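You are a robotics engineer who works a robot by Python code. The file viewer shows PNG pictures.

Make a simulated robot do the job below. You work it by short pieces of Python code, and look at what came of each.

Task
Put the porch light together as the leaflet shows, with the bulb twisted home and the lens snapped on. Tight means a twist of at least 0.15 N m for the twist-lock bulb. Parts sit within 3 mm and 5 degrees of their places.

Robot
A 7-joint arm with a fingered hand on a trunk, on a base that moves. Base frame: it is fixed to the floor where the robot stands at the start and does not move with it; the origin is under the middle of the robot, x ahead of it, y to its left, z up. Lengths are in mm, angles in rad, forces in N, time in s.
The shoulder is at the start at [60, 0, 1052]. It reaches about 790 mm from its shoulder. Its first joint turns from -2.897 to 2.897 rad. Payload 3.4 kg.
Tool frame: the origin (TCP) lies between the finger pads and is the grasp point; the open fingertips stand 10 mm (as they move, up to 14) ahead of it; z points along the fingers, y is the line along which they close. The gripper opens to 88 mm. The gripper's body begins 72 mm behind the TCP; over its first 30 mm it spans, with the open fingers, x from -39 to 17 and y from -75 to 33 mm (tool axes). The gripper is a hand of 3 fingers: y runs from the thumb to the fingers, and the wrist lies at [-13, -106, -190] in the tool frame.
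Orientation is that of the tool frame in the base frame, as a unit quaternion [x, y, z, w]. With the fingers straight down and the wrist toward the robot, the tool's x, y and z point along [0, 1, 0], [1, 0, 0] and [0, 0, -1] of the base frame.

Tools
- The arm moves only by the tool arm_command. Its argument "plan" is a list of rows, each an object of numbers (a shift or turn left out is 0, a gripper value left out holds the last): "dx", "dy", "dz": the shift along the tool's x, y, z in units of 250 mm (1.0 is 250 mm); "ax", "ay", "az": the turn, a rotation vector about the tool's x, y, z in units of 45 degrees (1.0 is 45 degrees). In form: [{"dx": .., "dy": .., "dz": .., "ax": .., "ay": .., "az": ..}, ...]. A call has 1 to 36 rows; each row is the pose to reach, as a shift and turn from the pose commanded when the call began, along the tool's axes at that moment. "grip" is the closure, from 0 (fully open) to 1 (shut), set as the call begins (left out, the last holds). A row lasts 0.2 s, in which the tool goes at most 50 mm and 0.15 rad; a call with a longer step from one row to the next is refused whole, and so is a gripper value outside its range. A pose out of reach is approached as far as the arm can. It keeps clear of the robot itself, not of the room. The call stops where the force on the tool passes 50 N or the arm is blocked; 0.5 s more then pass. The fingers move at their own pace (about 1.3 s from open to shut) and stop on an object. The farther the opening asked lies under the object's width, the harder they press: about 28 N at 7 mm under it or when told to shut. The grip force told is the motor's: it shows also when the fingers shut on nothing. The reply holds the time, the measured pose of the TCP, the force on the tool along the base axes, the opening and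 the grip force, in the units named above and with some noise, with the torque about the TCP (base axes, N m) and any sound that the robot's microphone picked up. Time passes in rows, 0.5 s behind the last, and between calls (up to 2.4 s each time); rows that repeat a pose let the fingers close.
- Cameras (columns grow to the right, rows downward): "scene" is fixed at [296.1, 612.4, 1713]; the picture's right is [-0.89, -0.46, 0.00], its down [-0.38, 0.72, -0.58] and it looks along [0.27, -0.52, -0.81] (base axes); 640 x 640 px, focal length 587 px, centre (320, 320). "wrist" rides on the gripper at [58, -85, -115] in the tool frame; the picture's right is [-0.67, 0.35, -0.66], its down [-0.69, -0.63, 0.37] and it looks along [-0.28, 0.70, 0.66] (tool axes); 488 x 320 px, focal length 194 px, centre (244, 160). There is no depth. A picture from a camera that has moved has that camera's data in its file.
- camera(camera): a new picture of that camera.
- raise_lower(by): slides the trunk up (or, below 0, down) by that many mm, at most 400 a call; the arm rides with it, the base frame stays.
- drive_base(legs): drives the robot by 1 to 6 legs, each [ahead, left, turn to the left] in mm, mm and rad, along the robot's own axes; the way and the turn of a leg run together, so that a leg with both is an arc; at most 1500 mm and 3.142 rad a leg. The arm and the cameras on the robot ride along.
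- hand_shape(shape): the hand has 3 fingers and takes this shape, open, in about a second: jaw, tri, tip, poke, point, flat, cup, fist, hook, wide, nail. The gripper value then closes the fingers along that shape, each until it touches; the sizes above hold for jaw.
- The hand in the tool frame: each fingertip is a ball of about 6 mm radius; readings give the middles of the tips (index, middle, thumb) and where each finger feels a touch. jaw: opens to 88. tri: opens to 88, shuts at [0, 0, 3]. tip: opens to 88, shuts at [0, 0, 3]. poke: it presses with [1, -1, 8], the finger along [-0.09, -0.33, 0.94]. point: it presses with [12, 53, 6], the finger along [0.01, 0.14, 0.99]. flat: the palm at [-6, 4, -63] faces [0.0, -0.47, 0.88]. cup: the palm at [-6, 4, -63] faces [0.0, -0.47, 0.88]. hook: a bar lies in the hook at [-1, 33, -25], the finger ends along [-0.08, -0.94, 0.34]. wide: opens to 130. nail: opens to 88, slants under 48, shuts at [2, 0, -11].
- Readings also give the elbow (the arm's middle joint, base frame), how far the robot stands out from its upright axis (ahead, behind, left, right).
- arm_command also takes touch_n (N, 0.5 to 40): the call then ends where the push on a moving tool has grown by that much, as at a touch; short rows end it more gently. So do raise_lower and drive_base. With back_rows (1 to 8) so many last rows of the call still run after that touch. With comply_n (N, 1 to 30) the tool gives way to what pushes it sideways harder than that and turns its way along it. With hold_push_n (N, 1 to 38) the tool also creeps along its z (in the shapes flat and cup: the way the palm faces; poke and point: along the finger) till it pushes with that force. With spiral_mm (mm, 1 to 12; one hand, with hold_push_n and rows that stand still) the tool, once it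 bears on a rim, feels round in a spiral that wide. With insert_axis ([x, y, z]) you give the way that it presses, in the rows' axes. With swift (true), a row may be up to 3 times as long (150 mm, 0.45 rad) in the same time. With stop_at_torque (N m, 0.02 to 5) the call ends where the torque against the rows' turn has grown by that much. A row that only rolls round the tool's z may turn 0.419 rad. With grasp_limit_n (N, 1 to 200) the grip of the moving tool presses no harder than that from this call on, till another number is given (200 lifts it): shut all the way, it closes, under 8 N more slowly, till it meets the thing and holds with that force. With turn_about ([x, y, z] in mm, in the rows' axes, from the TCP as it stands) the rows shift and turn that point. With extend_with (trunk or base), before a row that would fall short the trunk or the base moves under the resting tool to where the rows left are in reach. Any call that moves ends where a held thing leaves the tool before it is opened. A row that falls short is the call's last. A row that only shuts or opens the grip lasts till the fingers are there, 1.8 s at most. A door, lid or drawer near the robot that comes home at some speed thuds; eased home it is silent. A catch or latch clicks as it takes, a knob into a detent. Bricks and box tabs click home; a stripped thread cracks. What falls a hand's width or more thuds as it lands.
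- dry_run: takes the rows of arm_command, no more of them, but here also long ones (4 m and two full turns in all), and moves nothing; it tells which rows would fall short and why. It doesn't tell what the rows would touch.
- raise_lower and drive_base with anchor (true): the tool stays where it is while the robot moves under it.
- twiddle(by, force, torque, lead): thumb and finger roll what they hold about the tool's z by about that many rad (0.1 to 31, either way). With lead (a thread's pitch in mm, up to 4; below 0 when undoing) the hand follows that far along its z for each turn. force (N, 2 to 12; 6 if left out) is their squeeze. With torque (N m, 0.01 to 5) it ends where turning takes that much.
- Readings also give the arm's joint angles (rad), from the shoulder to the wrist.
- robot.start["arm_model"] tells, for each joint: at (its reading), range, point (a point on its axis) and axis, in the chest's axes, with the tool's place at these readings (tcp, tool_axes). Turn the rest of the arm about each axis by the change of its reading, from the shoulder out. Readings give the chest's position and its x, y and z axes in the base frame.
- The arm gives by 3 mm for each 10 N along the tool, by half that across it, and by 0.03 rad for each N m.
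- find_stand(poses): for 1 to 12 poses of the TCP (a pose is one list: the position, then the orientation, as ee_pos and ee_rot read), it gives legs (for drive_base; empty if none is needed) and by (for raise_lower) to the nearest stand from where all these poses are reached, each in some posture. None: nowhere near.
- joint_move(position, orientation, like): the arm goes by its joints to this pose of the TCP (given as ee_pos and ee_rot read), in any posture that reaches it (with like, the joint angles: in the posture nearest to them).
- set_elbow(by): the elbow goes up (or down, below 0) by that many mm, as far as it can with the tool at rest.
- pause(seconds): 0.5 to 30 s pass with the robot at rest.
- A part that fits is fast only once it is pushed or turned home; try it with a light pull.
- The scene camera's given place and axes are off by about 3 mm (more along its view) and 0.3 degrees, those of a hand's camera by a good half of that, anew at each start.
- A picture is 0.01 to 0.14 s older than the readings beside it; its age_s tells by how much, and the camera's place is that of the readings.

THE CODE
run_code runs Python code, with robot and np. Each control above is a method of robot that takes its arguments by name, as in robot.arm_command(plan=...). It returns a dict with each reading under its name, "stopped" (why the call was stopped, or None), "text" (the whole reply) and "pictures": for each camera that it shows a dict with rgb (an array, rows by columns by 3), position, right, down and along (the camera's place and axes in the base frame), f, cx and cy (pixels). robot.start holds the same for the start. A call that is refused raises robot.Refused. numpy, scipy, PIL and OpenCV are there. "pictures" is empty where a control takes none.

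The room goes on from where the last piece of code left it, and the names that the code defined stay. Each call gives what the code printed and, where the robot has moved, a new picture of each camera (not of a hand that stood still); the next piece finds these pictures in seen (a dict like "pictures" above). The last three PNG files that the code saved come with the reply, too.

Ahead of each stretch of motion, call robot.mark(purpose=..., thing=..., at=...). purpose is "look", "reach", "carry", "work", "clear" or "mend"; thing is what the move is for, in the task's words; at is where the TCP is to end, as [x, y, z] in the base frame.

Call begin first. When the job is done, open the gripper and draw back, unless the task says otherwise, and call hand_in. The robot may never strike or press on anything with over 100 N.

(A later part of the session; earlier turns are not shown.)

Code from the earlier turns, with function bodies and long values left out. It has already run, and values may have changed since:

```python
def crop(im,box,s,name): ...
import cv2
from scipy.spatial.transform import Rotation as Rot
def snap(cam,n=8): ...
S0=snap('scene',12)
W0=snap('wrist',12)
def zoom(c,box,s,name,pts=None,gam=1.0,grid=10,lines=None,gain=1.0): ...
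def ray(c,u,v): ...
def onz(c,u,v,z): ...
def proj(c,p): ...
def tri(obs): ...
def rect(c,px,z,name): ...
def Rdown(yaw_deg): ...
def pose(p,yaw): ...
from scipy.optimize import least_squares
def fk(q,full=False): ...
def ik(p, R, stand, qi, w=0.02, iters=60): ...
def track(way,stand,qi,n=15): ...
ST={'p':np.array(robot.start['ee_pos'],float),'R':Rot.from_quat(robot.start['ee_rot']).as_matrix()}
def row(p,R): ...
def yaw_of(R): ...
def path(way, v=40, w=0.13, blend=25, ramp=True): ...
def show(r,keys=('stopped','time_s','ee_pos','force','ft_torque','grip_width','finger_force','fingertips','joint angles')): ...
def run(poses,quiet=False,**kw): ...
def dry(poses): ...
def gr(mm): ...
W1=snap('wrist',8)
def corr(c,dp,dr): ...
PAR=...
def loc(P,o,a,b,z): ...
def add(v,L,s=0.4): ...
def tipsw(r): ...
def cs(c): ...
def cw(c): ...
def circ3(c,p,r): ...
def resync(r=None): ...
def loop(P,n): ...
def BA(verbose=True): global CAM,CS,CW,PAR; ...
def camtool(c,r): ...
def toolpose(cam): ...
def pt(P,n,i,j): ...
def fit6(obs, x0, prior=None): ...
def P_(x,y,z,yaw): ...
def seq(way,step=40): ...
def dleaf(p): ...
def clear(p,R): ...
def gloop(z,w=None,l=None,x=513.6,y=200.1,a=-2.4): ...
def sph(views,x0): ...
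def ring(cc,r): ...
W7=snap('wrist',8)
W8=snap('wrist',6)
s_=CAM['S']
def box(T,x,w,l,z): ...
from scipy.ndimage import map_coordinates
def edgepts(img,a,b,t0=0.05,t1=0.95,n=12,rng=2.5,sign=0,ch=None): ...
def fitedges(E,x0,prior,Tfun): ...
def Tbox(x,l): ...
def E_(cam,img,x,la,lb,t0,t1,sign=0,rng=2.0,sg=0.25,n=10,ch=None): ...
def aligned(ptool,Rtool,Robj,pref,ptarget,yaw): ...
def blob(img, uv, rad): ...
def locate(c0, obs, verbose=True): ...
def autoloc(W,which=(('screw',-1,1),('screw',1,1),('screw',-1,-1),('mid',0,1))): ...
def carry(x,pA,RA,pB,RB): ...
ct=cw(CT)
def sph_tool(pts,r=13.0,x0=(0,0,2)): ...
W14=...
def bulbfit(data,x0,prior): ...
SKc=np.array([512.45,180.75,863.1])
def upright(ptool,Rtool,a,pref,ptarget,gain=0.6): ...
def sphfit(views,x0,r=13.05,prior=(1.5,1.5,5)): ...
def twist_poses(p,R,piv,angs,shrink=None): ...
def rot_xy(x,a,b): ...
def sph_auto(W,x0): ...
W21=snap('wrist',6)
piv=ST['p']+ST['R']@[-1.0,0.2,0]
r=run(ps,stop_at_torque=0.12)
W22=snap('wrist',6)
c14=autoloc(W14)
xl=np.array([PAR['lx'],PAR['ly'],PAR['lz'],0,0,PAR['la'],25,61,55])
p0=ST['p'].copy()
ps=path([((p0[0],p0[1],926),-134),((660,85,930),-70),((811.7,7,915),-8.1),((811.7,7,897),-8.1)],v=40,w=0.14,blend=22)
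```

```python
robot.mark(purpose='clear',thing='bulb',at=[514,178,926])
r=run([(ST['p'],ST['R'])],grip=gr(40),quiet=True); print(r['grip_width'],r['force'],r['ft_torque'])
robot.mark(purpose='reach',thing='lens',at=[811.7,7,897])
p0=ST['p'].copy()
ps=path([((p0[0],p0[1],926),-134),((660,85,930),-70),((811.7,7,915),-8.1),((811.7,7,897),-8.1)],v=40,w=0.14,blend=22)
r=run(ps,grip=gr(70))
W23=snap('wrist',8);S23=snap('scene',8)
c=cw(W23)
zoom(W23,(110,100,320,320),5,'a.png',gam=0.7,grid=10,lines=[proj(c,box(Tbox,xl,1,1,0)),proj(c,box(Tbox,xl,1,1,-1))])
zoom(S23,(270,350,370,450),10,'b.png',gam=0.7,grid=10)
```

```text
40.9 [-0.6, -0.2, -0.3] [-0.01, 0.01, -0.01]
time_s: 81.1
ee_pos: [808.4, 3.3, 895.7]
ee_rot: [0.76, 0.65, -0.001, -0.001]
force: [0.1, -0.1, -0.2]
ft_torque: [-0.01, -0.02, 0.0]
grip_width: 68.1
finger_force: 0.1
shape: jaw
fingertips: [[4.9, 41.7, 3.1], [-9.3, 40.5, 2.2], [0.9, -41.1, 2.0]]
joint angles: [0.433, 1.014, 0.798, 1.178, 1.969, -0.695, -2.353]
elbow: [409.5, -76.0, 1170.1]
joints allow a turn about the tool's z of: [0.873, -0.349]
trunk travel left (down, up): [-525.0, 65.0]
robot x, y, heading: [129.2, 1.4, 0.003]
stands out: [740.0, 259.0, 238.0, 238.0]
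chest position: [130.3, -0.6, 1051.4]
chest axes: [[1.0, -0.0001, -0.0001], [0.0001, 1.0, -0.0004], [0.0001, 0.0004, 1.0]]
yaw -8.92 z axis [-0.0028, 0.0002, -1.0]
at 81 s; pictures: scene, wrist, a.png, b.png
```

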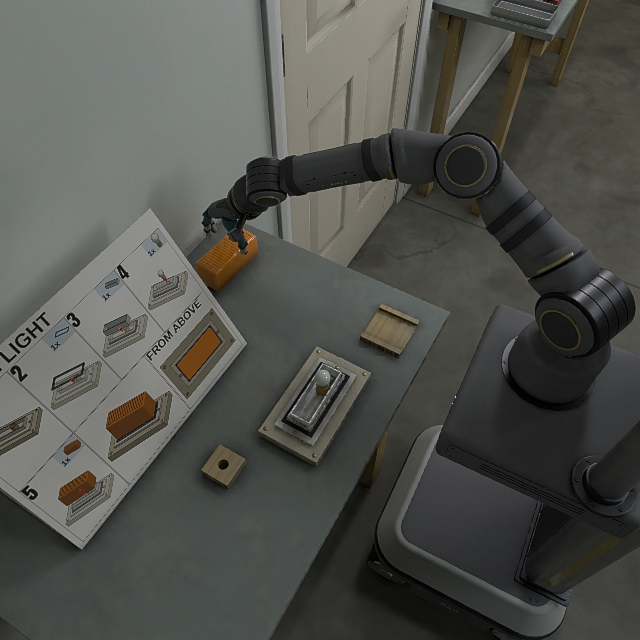

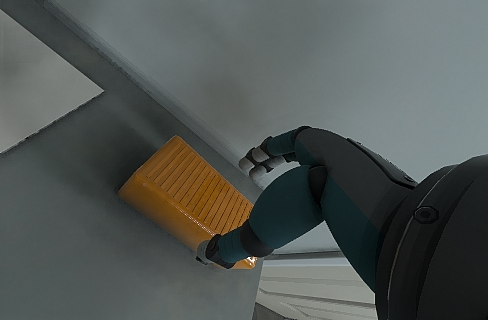

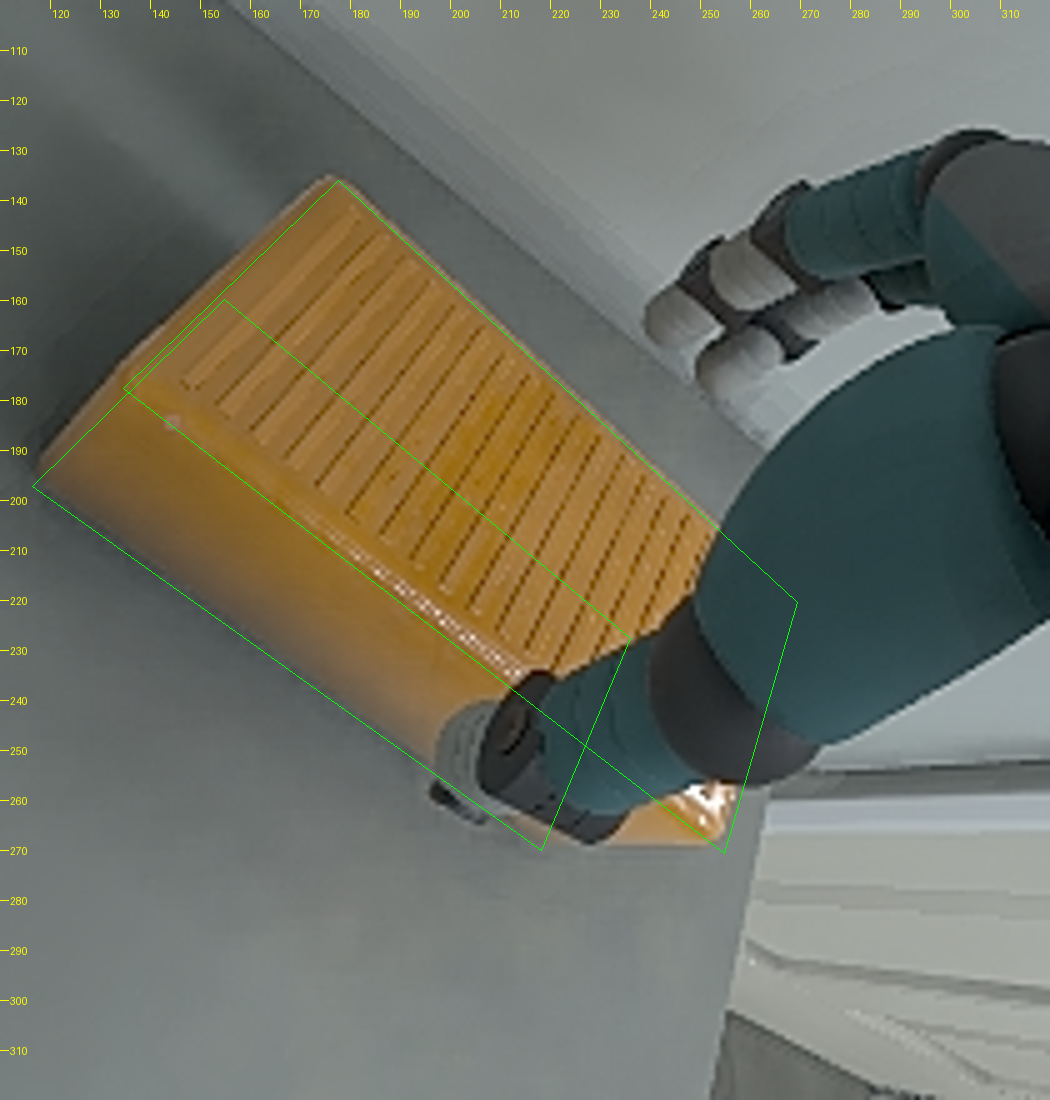

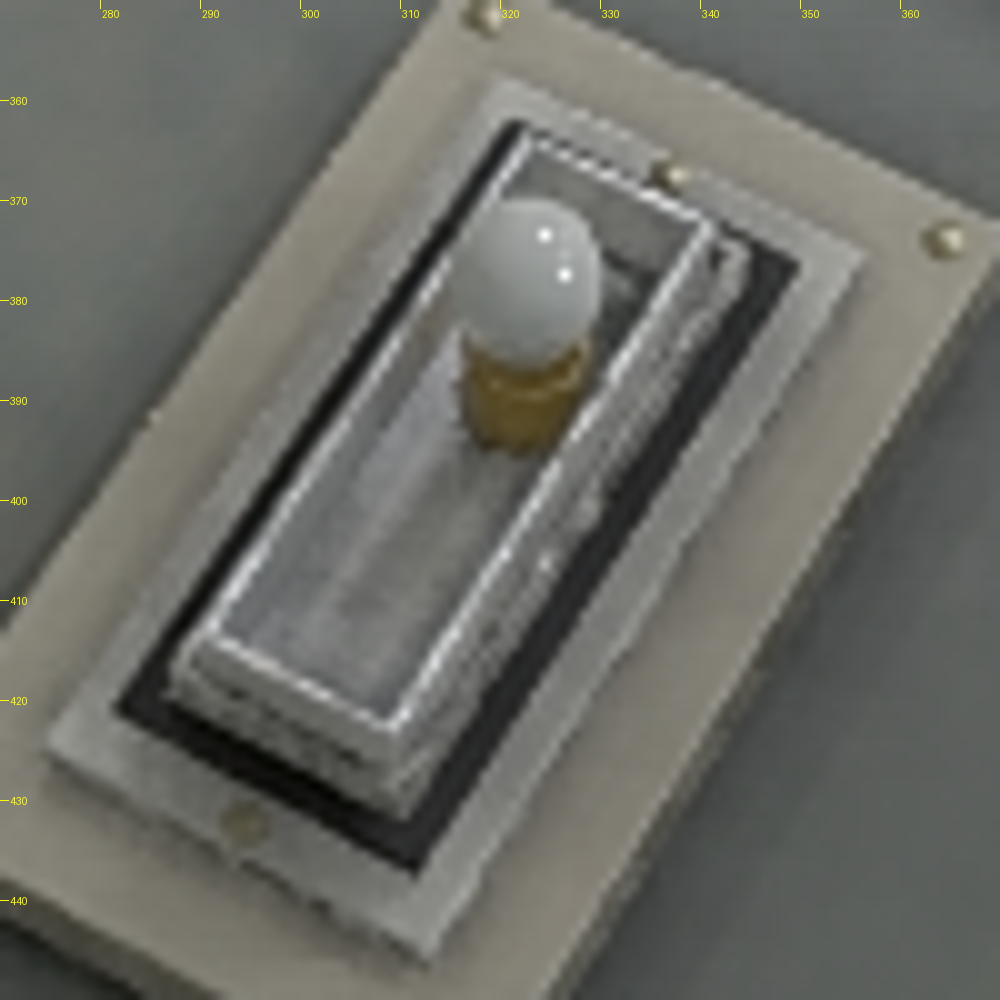

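```python
from scipy.spatial import ConvexHull
def lens_pts(x):
    w,l,h,rr=x[6:10]; P=[]
    th=np.linspace(0,np.pi/2,6)
    for i in (-1,1):
        for j in (-1,1):
            for a in th:
                for b in th: P.append([i*(w-rr+rr*np.cos(a)*np.cos(b)),j*(l-rr+rr*np.sin(a)*np.cos(b)),-rr+rr*np.sin(b)])
                P.append([i*(w-rr+rr*np.cos(a)),j*(l-rr+rr*np.sin(a)),-h])
    return x[:3]+Rot.from_euler('xyz',x[3:6],degrees=True).apply(np.array(P))
def hull(cam,x):
    q=proj(cam,lens_pts(x)); H=ConvexHull(q); return q[H.vertices],H.equations
def sil_edges(cam,img,x,step=4,rng=3.5,excl=None):
    V,eq=hull(cam,x); g=np.clip((img[...,0]-img[...,2])/(img.sum(2)+30)*300,-5,25); g2=(img[...,0]-img[...,2]); out=[]
    Vc=np.vstack([V,V[:1]]); cen=V.mean(0); s=np.arange(-rng-1,rng+1.01,0.1)
    for a,b in zip(Vc[:-1],Vc[1:]):
        L=np.linalg.norm(b-a)
        if L<8: continue
        d=(b-a)/L;n=np.array([-d[1],d[0]]); n*=np.sign(n@(a-cen))
        for t in np.arange(2.5,L-2,step):
            p=a+t*d
            if not(6<p[0]<img.shape[1]-6 and 6<p[1]<img.shape[0]-6): continue
            if excl is not None and excl(p): continue
            pr=0
            for k in (-1.2,0,1.2):
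                q=p+k*d+s[:,None]*n; pr=pr+map_coordinates(g2,[q[:,1]-.5,q[:,0]-.5],order=1)/3
            gd=pr[:-10]-pr[10:]; i=np.argmax(gd)
            if gd[i]<5 or pr[-1]>8: continue
            lo=max(0,i-12);hi=min(len(gd),i+13); wgt=np.clip(gd[lo:hi],0,None)**2
            out.append(p+(s[5:-5][lo:hi]@wgt/wgt.sum())*n)
    return np.array(out).reshape(-1,2)
HANDPOLY=np.float32([(190,262),(193,240),(215,228),(238,222),(244,205),(246,190),(230,180),(230,150),(290,118),(488,118),(488,320),(380,320),(320,232),(275,258),(245,262),(230,276),(205,270)])
def handex(p): return cv2.pointPolygonTest(HANDPOLY,(float(p[0]),float(p[1])),False)>=0
def fitlens(views,x0,prior,camfree=0.0,iters=3):
    x=x0.copy(); nv=len(views); dc=np.zeros((nv,3))
    for it in range(iters):
        E=[sil_edges(corr(cam,dc[k],np.zeros(3)),img,x,excl=ex,rng=3.5 if it==0 else 2) for k,(cam,img,ex,cf) in enumerate(views)]
        def f(y):
            o=[]
            for k,(cam,img,ex,cf) in enumerate(views):
                V,eq=hull(corr(cam,y[10+3*k:13+3*k],np.zeros(3)),y[:10]); o.append((E[k]@eq[:,:2].T+eq[:,2]).max(1)/0.7)
                o.append(y[10+3*k:13+3*k]/cf)
            return np.r_[np.concatenate(o),(y[:10]-x0)/prior]
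        s=least_squares(f,np.r_[x,dc.ravel()],loss='soft_l1'); x=s.x[:10];dc=s.x[10:].reshape(-1,3)
    sd=np.sqrt(np.diag(np.linalg.pinv(s.jac.T@s.jac)))
    print('lens',x,'\nsd',sd[:10],'\ncam shifts',dc.round(2).tolist(),'n',[len(e) for e in E],'rms px',0.7*np.sqrt(np.mean(s.fun**2)))
    return x,E,[corr(v[0],dc[k],np.zeros(3)) for k,v in enumerate(views)]
def closed(V): return np.vstack([V,V[:1]])
views=[(cw(W23),W23['rgb'],handex,0.8),(s_,S0['rgb'],lambda p:p[0]<211 and p[1]>274,0.3),(CAM['W7'],W7['rgb'],None,0.3),(CAM['W8'],W8['rgb'],None,0.3),(CAM['W1'],W1['rgb'],lambda p:268<p[0]<292 and p[1]>75,0.3),(CAM['W0'],W0['rgb'],None,0.3)]
XL,E,CC=fitlens(views,np.r_[xl,3.0],np.array([3,3,3,.01,.01,2,2,2,3,1.5]))
p23,R23=toolpose(CC[0]); print('tool',p23,yaw_of(R23),'bottom z',XL[2]-XL[8])
zoom(W23,(110,120,290,300),6,'a.png',gam=0.7,grid=10,pts=E[0],lines=[closed(hull(CC[0],XL)[0])])
zoom(W7,(0,20,170,300),4,'b.png',gam=0.7,grid=10,pts=E[2],lines=[closed(hull(CC[2],XL)[0])])
zoom(S0,(185,215,270,300),12,'c.png',gam=0.8,grid=10,pts=E[1],lines=[closed(hull(CC[1],XL)[0])])
```

```text
lens [811.54   7.16 876.04  -0.     0.    -8.14  25.89  61.84  52.16   3.66] 
sd [0.28 0.34 0.41 0.01 0.01 0.06 0.2  0.35 0.5  1.01] 
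cam shifts [[-0.28, 1.59, -0.41], [-0.0, 0.11, -0.0], [0.04, -0.27, 0.15], [-0.18, 0.05, -0.04], [0.06, -0.21, -0.08], [0.0, -0.0, -0.02]] n [65, 37, 90, 83, 32, 30] rms px 0.1970839627692985
tool [809.32   3.56 896.64] -8.952099183377529 bottom z 823.8814278306537
at 81 s; pictures: a.png, b.png, c.png
```

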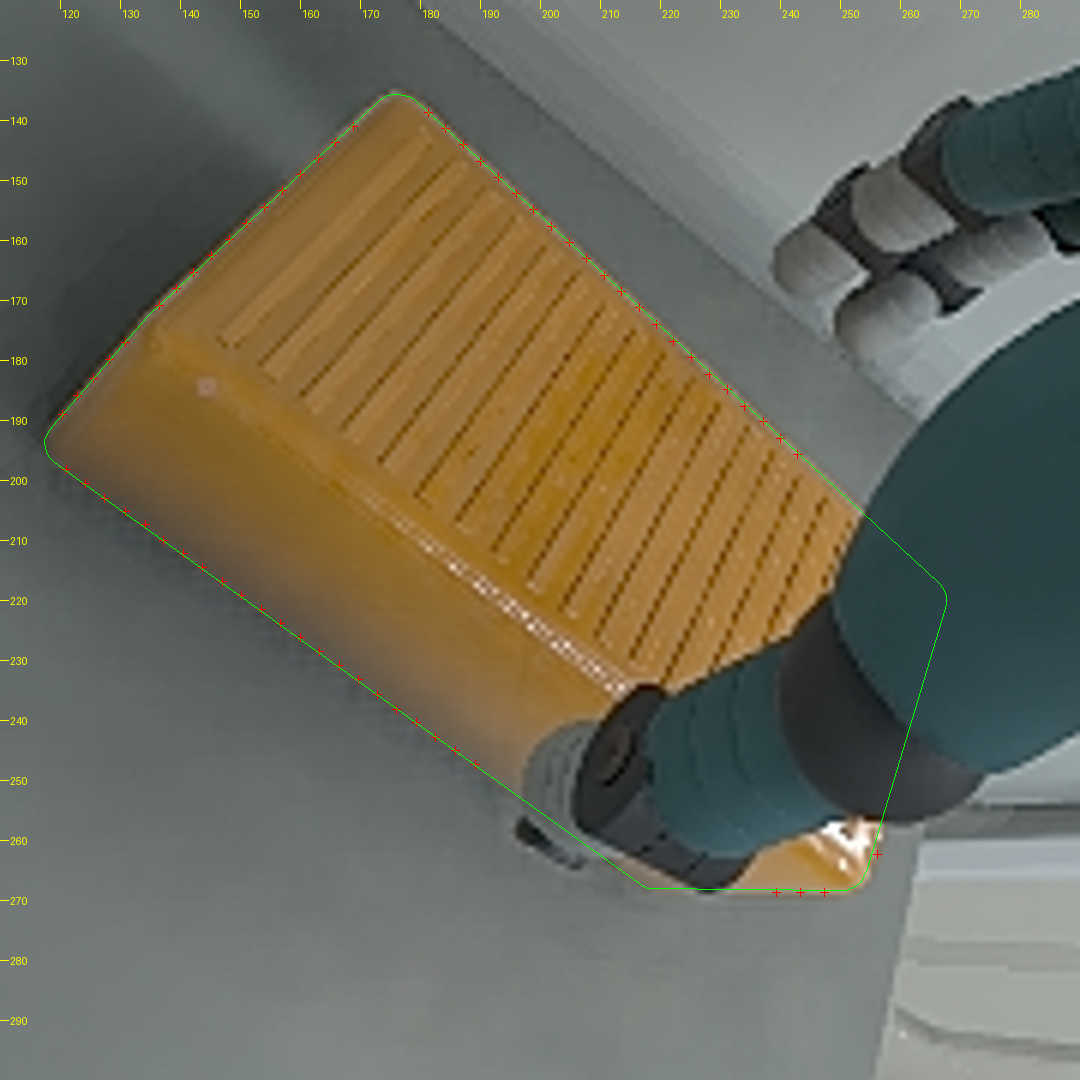

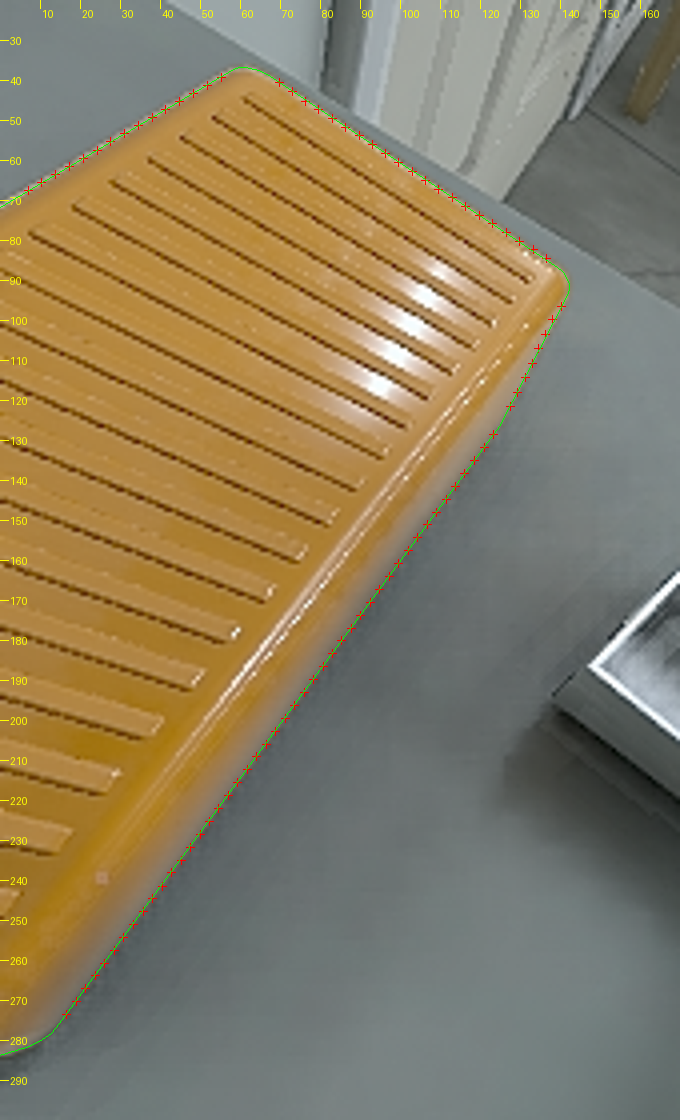

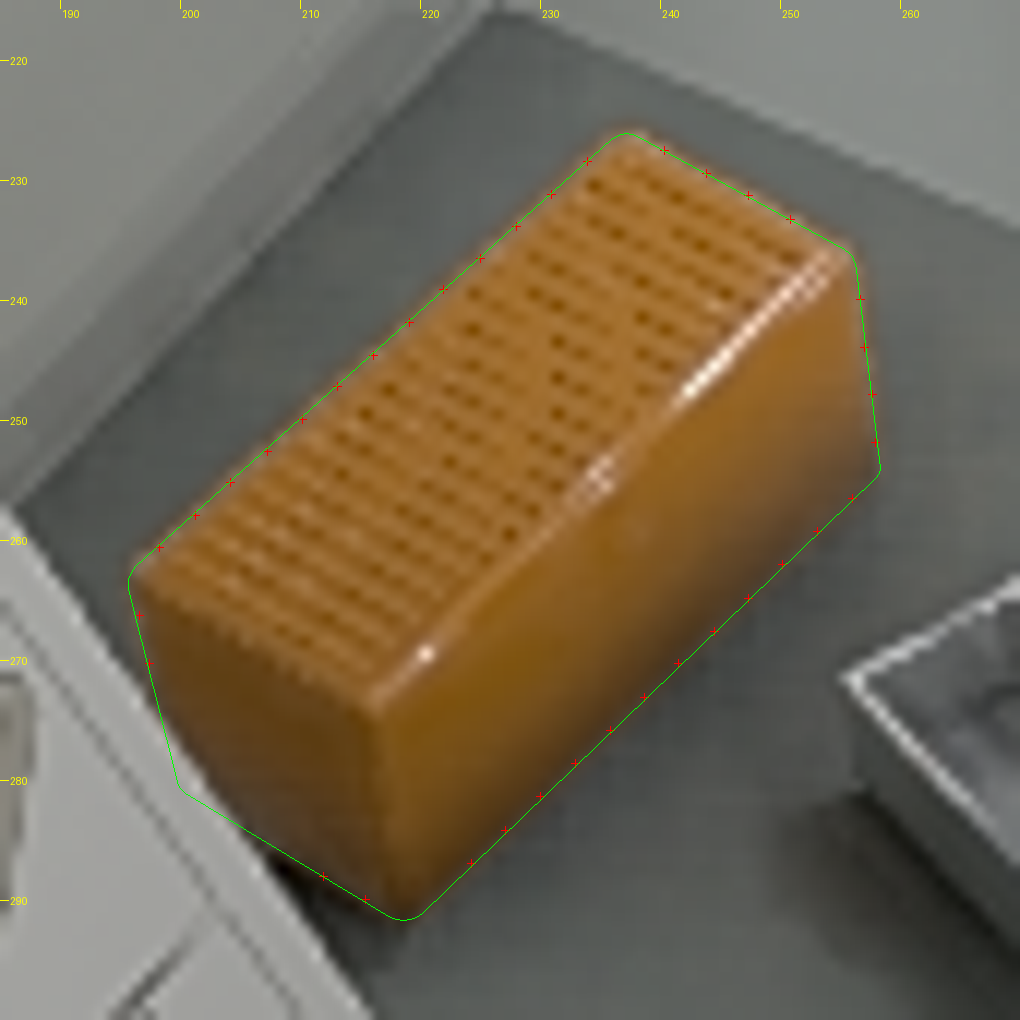

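```python
ST['p']=p23.copy();ST['R']=R23.copy()
YL=XL[5]; tg=np.array([XL[0],XL[1],869.])+Rdown(YL)@[1.2,0,0]
robot.mark(purpose='reach',thing='lens',at=tg.tolist())
r=run(path([(tg+[0,0,16],YL),(tg,YL)],v=12,blend=6))
W24=snap('wrist',8)
_,E,CC=fitlens([(cw(W24),W24['rgb'],handex,1.0)],XL,np.array([.01]*10))
p24,R24=toolpose(CC[0]); print('tool',p24,yaw_of(R24),'lens top centre in tool',R24.T@(XL[:3]-p24))
zoom(W24,(120,100,310,290),5.5,'a.png',gam=0.7,grid=10,pts=E[0],lines=[closed(hull(CC[0],XL)[0])])
```

```text
time_s: 82.5
ee_pos: [811.0, 9.0, 867.7]
ee_rot: [0.756, 0.655, -0.001, -0.001]
force: [-0.2, 0.9, -0.7]
ft_torque: [-0.02, -0.02, 0.02]
grip_width: 68.1
finger_force: 0.0
shape: jaw
fingertips: [[4.9, 41.7, 3.1], [-9.3, 40.5, 2.2], [0.9, -41.1, 2.0]]
joint angles: [0.407, 1.061, 0.764, 1.175, 1.925, -0.648, -2.314]
elbow: [421.2, -71.9, 1159.4]
joints allow a turn about the tool's z of: [0.873, -0.349]
trunk travel left (down, up): [-525.0, 65.0]
robot x, y, heading: [129.2, 1.4, 0.003]
stands out: [741.0, 259.0, 238.0, 238.0]
chest position: [130.3, -0.6, 1051.4]
chest axes: [[1.0, 0.0, -0.0002], [0.0, 1.0, -0.0004], [0.0002, 0.0004, 1.0]]
yaw -8.19 z axis [-0.0028, 0.0002, -1.0]
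lens [811.54   7.16 876.04  -0.     0.    -8.14  25.89  61.84  52.16   3.66] 
sd [0.01 0.01 0.01 0.01 0.01 0.01 0.01 0.01 0.01 0.01] 
cam shifts [[0.11, 0.27, -0.1]] n [63] rms px 0.14301979191966116
tool [811.     8.68 868.36] -8.235505731282885 lens top centre in tool [-1.41  0.71 -7.68]
at 82 s; pictures: scene, wrist, a.png
```

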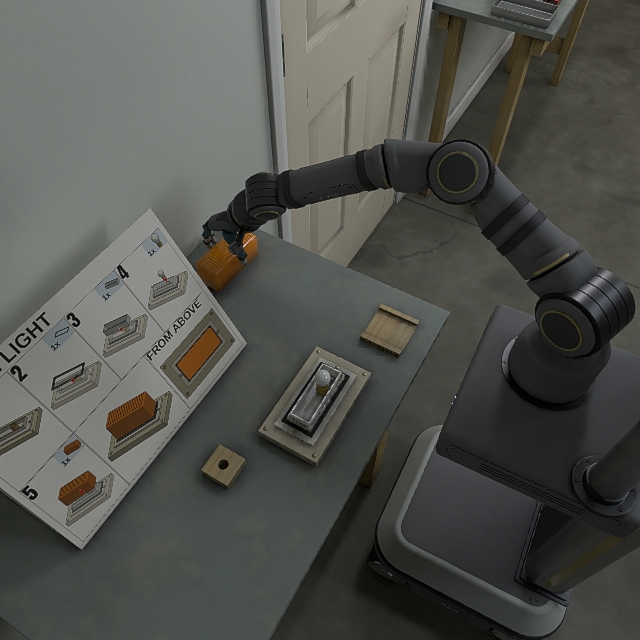

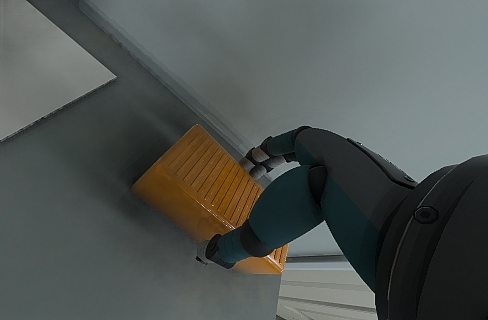

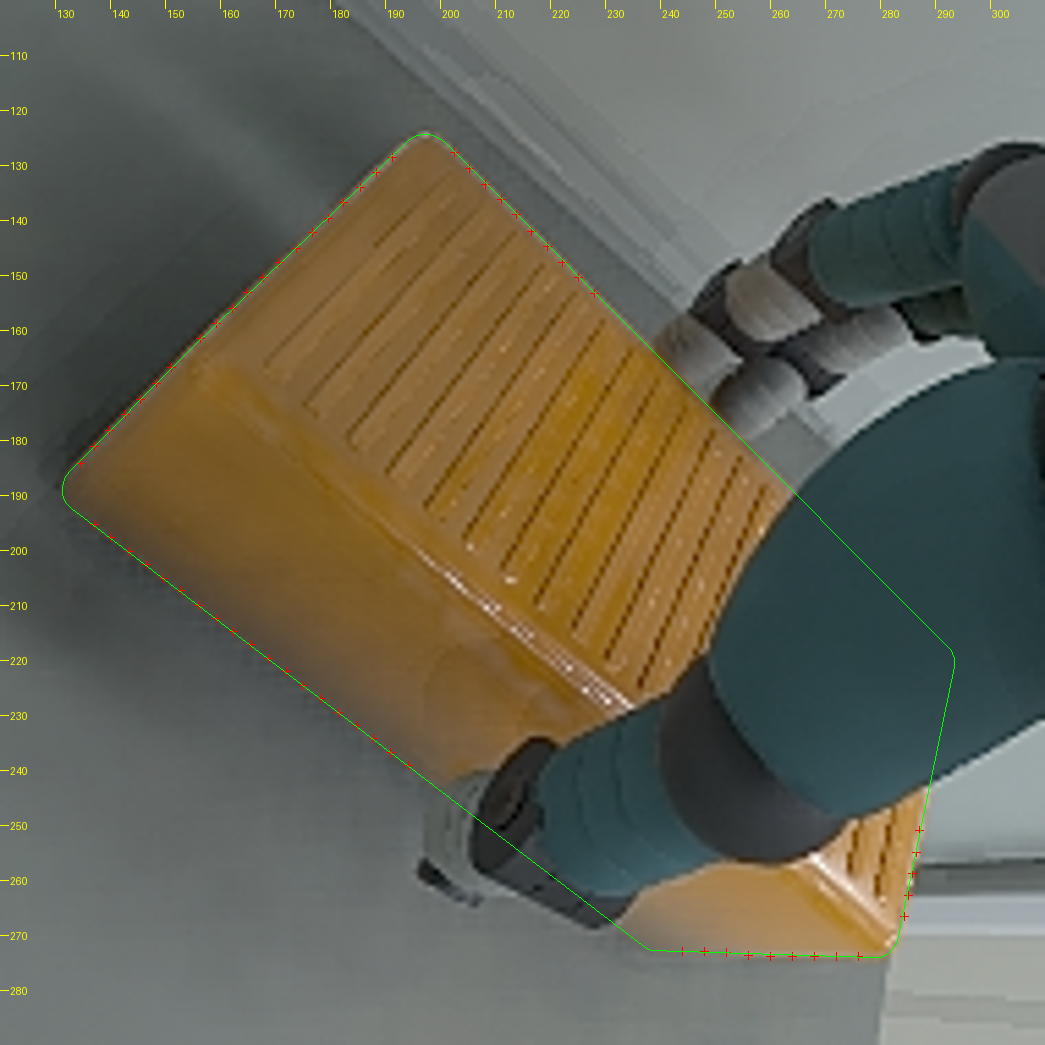

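```python
ST['p']=p24.copy();ST['R']=R24.copy()
r=run([(ST['p'],ST['R'])],grip=1.0,grasp_limit_n=20)
T_=r.get('touch',[None]); ok=all(isinstance(t,(list,tuple)) for t in T_)
if ok:
    yc=((T_[0][1]+T_[1][1])/2+T_[2][1])/2; print('centre y',yc)
    tg=np.array([PAR['bx'],PAR['by'],924.])-Rdown(-2.6)@[-1.4,yc,0]
    p0=ST['p'].copy()
    ps=path([((p0[0],p0[1],915),YL),((640,50,968),-5),((tg[0],tg[1],970),-2.6),(tg,-2.6)],v=36,blend=22)
    cl=min(dleaf(p+R@np.array([i*62,j*26,k])) for p,R in ps for i in(-1,1) for j in(-1,1) for k in(-8,47))
    d=robot.dry_run(plan=[row(*x) for x in ps])['text']; print(len(ps),'lens to leaflet',cl,d)
    print(np.array([p for p,_ in ps[-7:]]))
    if d.startswith('every row') and cl>30:
        robot.mark(purpose='carry',thing='lens',at=tg.tolist())
        r=run(ps)
        W25=snap('wrist',8);S25=snap('scene',8)
        c=autoloc(W25); p25,R25=toolpose(c); print('tool',p25,yaw_of(R25),R25[:,2])
        x25=carry(XL,p24,R24,p25,R25); print('pred',x25)
        zoom(W25,(90,100,310,320),5,'a.png',gam=0.7,grid=10,lines=[closed(hull(c,x25)[0])])
        zoom(S25,(260,330,380,450),9,'b.png',gam=0.7,grid=10,lines=[closed(hull(s_,x25)[0])])
```

```text
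time_s: 83.9
ee_pos: [810.9, 9.0, 867.8]
ee_rot: [0.756, 0.655, -0.001, -0.001]
force: [0.1, 1.1, 0.0]
mean force: [0.28, -0.15, 0.12]
ft_torque: [0.02, 0.0, -0.01]
grip_width: 46.5
finger_force: 20.0
shape: jaw
fingertips: [[4.6, 30.0, 3.1], [-9.4, 30.5, 2.4], [-0.4, -29.0, 3.1]]
touch: [[4.9, 27.2, 3.4], [-9.2, 27.1, 2.9], [-0.3, -25.8, 3.0]]
joint angles: [0.407, 1.061, 0.764, 1.175, 1.925, -0.648, -2.314]
elbow: [421.2, -71.9, 1159.4]
joints allow a turn about the tool's z of: [0.873, -0.349]
trunk travel left (down, up): [-525.0, 65.0]
robot x, y, heading: [129.2, 1.4, 0.003]
stands out: [737.0, 259.0, 238.0, 238.0]
chest position: [130.4, -0.6, 1051.4]
chest axes: [[1.0, 0.0, -0.0002], [0.0, 1.0, -0.0004], [0.0002, 0.0004, 1.0]]
yaw -8.19 z axis [-0.0028, 0.0002, -1.0]
centre y 0.6749999999999989
15 lens to leaflet 50.39532079027452 every row is in reach
fingertips at the last pose, as now bent (base frame): [[542.0, 204.0, 919.0], [542.0, 190.0, 919.0], [483.0, 202.0, 918.0]]
[[600.36  97.39 968.62]
 [578.08 124.03 968.98]
 [555.8  150.66 969.33]
 [533.52 177.3  969.68]
 [514.18 200.42 958.53]
 [513.08 201.74 935.58]
 [513.08 201.74 924.  ]]
time_s: 87.4
ee_pos: [510.1, 201.0, 923.1]
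ee_rot: [0.722, 0.691, -0.003, 0.004]
force: [0.1, 1.2, -1.7]
ft_torque: [-0.03, -0.01, 0.0]
grip_width: 43.1
finger_force: 20.2
shape: jaw
fingertips: [[4.6, 30.0, 3.1], [-9.2, 29.9, 3.3], [-1.7, -29.4, 3.5]]
touch: [[4.9, 26.9, 3.2], [-8.6, 27.0, 2.5], [-1.1, -25.4, 2.3]]
joint angles: [0.543, 0.168, 1.314, 2.318, 1.932, -0.646, -1.407]
elbow: [251.1, -0.1, 1306.9]
joints allow a turn about the tool's z of: [5.411, -0.175]
trunk travel left (down, up): [-525.0, 65.0]
robot x, y, heading: [129.2, 1.4, 0.003]
stands out: [438.0, 259.0, 283.0, 238.0]
chest position: [129.8, -0.2, 1051.3]
chest axes: [[1.0, 0.0, 0.0004], [0.0, 1.0, -0.0008], [-0.0004, 0.0008, 1.0]]
yaw -2.51 z axis [0.0012, -0.0099, -0.9999]
screw -1 1 [ 71.11 199.58] [ 70.15 198.18]
screw 1 1 [151.34 136.11] [150.87 135.39]
screw -1 -1 [223.46 304.26] [223.24 303.98]
mid 0 1 [133.99 171.61] [133.55 171.02]
cam fix [0.17 0.84 0.5 ] [ 0.02  0.01 -0.04] res [ 0.3  1.4  0.3 -0.3 -0.4 -0.2 -0.2 -0.9]
tool [511.3  201.09 923.31] -2.4383102837841397 [-0.   -0.01 -1.  ]
pred [511.96 199.7  931.    -0.47  -0.22  -2.34  25.89  61.84  52.16   3.66]
at 87 s; pictures: scene, wrist, a.png, b.png
```

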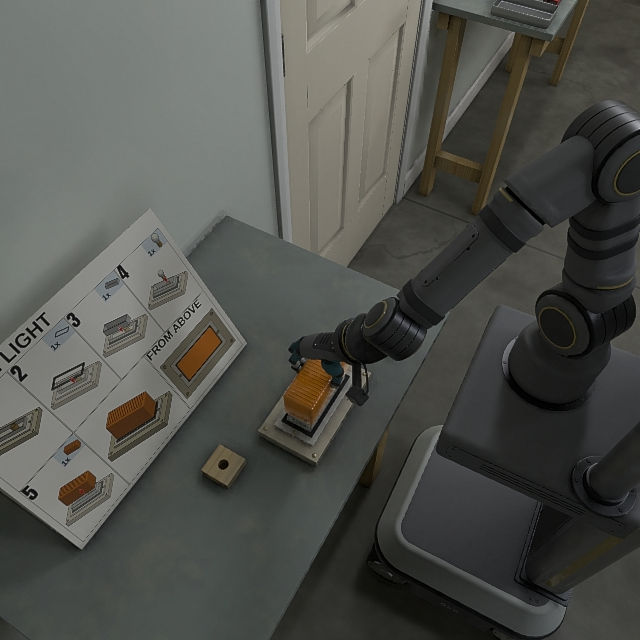

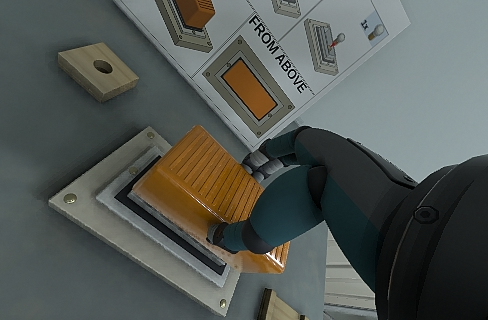

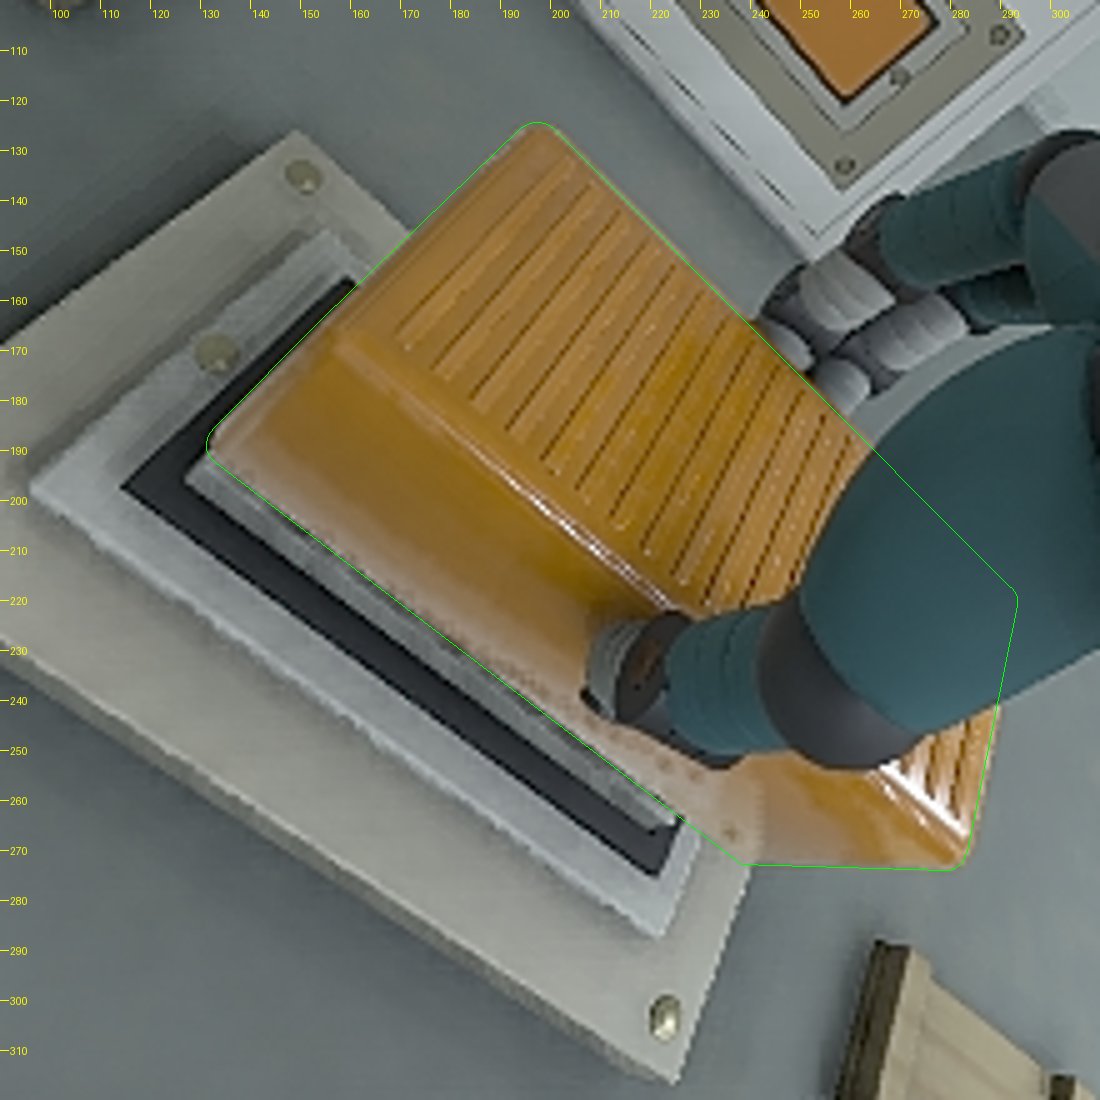

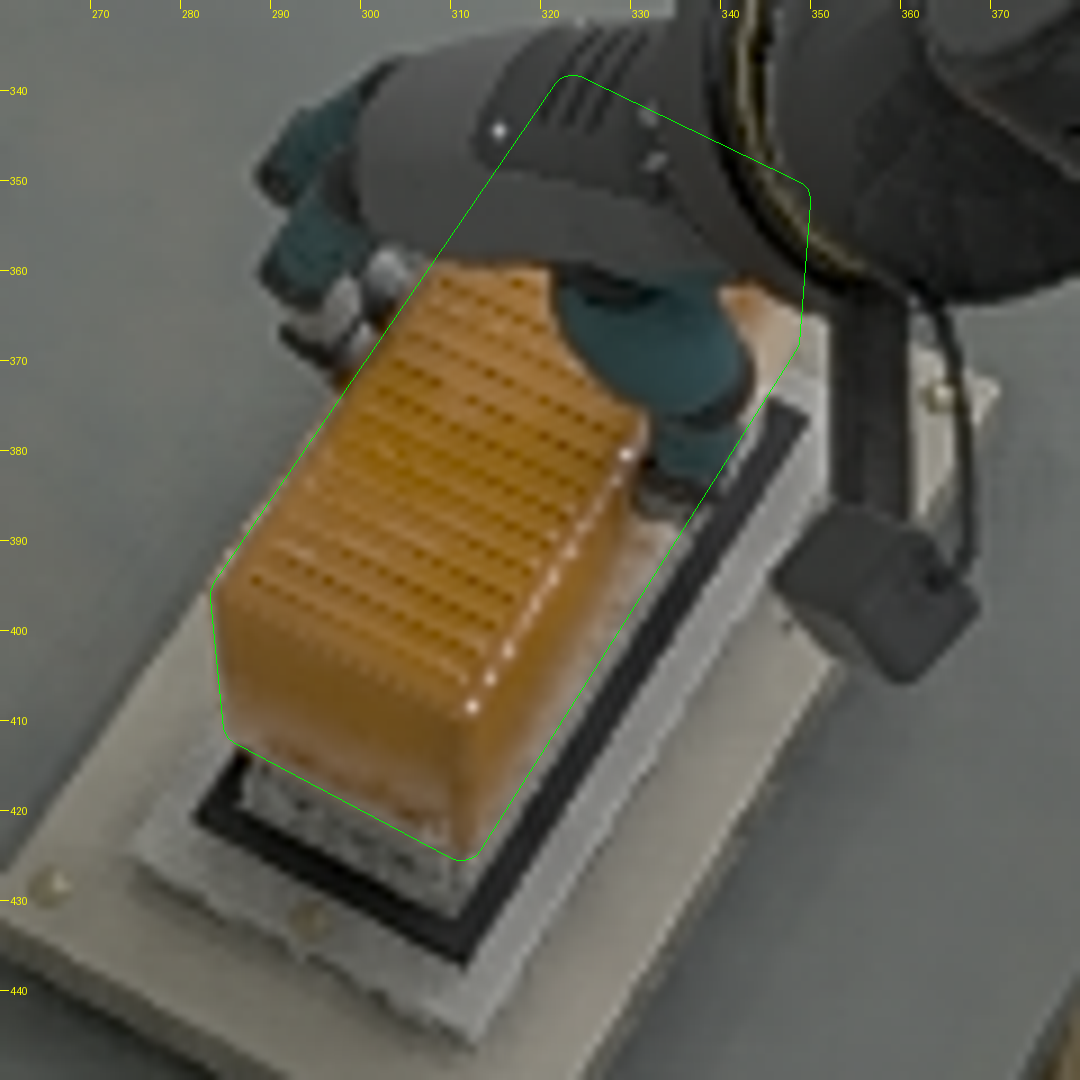

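```python
def sceneex(p): return p[1]<374 or (p[0]>326 and p[1]<392)
prior=np.array([1,1,1,1,1,.6,.01,.01,.01,.01])
x25,E,CC=fitlens([(c,W25['rgb'],handex,0.05),(s_,S25['rgb'],sceneex,0.2)],x25,prior)
def lensbot(x): return x[:3]+Rot.from_euler('xyz',x[3:6],degrees=True).apply([0,0,-55.])
bot=lensbot(x25); print('bottom',bot)
ST['p']=p25.copy();ST['R']=R25.copy()
Ro=Rot.from_euler('xyz',x25[3:6]*[0.8,0.8,1],degrees=True).as_matrix()
pa,Ra=aligned(p25,R25,Ro,bot,[PAR['bx']-0.15,PAR['by'],bot[2]],PAR['ba']); print(pa,yaw_of(Ra),Ra[:,2])
dz=bot[2]-860
robot.mark(purpose='carry',thing='lens',at=(pa-[0,0,dz]).tolist())
r=run([(pa-[0,0,dz*f],Ra) for f in (0.25,0.6,0.87,1)])
W26=snap('wrist',8);S26=snap('scene',8)
c=autoloc(W26); p26,R26=toolpose(c); print('tool',p26,yaw_of(R26),R26[:,2])
x26=carry(x25,p25,R25,p26,R26); print('pred',x26)
x26,E,CC=fitlens([(c,W26['rgb'],handex,0.05),(s_,S26['rgb'],lambda p:sceneex(p-[0,5]),0.2)],x26,prior); print('bottom',lensbot(x26),'base',PAR['bx'],PAR['by'],PAR['ba'])
zoom(W26,(90,100,310,320),5,'a.png',gam=0.7,grid=10,pts=E[0],lines=[closed(hull(c,x26)[0])])
zoom(S26,(260,330,380,450),9,'b.png',gam=0.7,grid=10,pts=E[1],lines=[closed(hull(s_,x26)[0])])
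```

```text
lens [512.42 199.31 931.04  -0.72  -0.25  -2.2   25.89  61.84  52.16   3.66] 
sd [0.36 0.13 0.3  0.28 0.46 0.19 0.01 0.01 0.01 0.01] 
cam shifts [[-0.0, 0.0, -0.0], [-0.0, -0.01, -0.01]] n [63, 21] rms px 0.2041588902104707
bottom [512.64 198.61 876.04]
[512.36 202.31 923.34] -2.8245799045574036 [-0.  0. -1.]
time_s: 88.7
ee_pos: [513.3, 201.6, 905.5]
ee_rot: [0.722, 0.692, 0.002, 0.0]
force: [0.8, 0.2, -1.9]
ft_torque: [-0.02, 0.0, 0.01]
grip_width: 43.1
finger_force: 20.1
shape: jaw
fingertips: [[4.6, 30.0, 3.1], [-9.2, 29.9, 3.3], [-1.7, -29.4, 3.5]]
touch: [[5.3, 26.9, 3.1], [-9.2, 27.5, 2.6], [-0.9, -24.8, 3.5]]
joint angles: [0.44, 0.258, 1.215, 2.328, 1.775, -0.675, -1.276]
elbow: [274.9, -2.6, 1301.4]
joints allow a turn about the tool's z of: [5.411, -1.047]
trunk travel left (down, up): [-525.0, 65.0]
robot x, y, heading: [129.2, 1.4, 0.003]
stands out: [440.0, 259.0, 283.0, 238.0]
chest position: [129.7, -0.2, 1051.3]
chest axes: [[1.0, 0.0, 0.0005], [0.0, 1.0, -0.0008], [-0.0005, 0.0008, 1.0]]
yaw -2.43 z axis [0.0029, 0.0028, -1.0]
screw -1 1 [ 71.58 198.02] [ 70.64 197.3 ]
screw 1 1 [156.15 131.57] [155.72 131.48]
screw -1 -1 [234.69 309.95] [234.28 309.73]
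mid 0 1 [138.64 168.36] [138.49 168.31]
cam fix [0.3  0.32 0.07] [ 0.02  0.02 -0.03] res [ 0.9  1.1  0.2 -0.6 -0.1  0.3 -1.1 -0.9]
tool [513.24 201.99 906.8 ] -2.459002456234251 [ 0.01  0.01 -1.  ]
pred [514.31 200.12 914.51  -0.05  -0.61  -2.22  25.89  61.84  52.16   3.66]
lens [514.33 200.18 914.52  -0.1   -0.77  -2.23  25.89  61.84  52.16   3.66] 
sd [0.35 0.13 0.29 0.27 0.45 0.19 0.01 0.01 0.01 0.01] 
cam shifts [[-0.0, 0.0, -0.0], [-0.01, -0.07, 0.01]] n [64, 21] rms px 0.1972891249740524
bottom [515.07 200.05 859.53] base 513.6914251693269 200.30648552185178 -2.5838235913431498
at 89 s; pictures: scene, wrist, a.png, b.png
```

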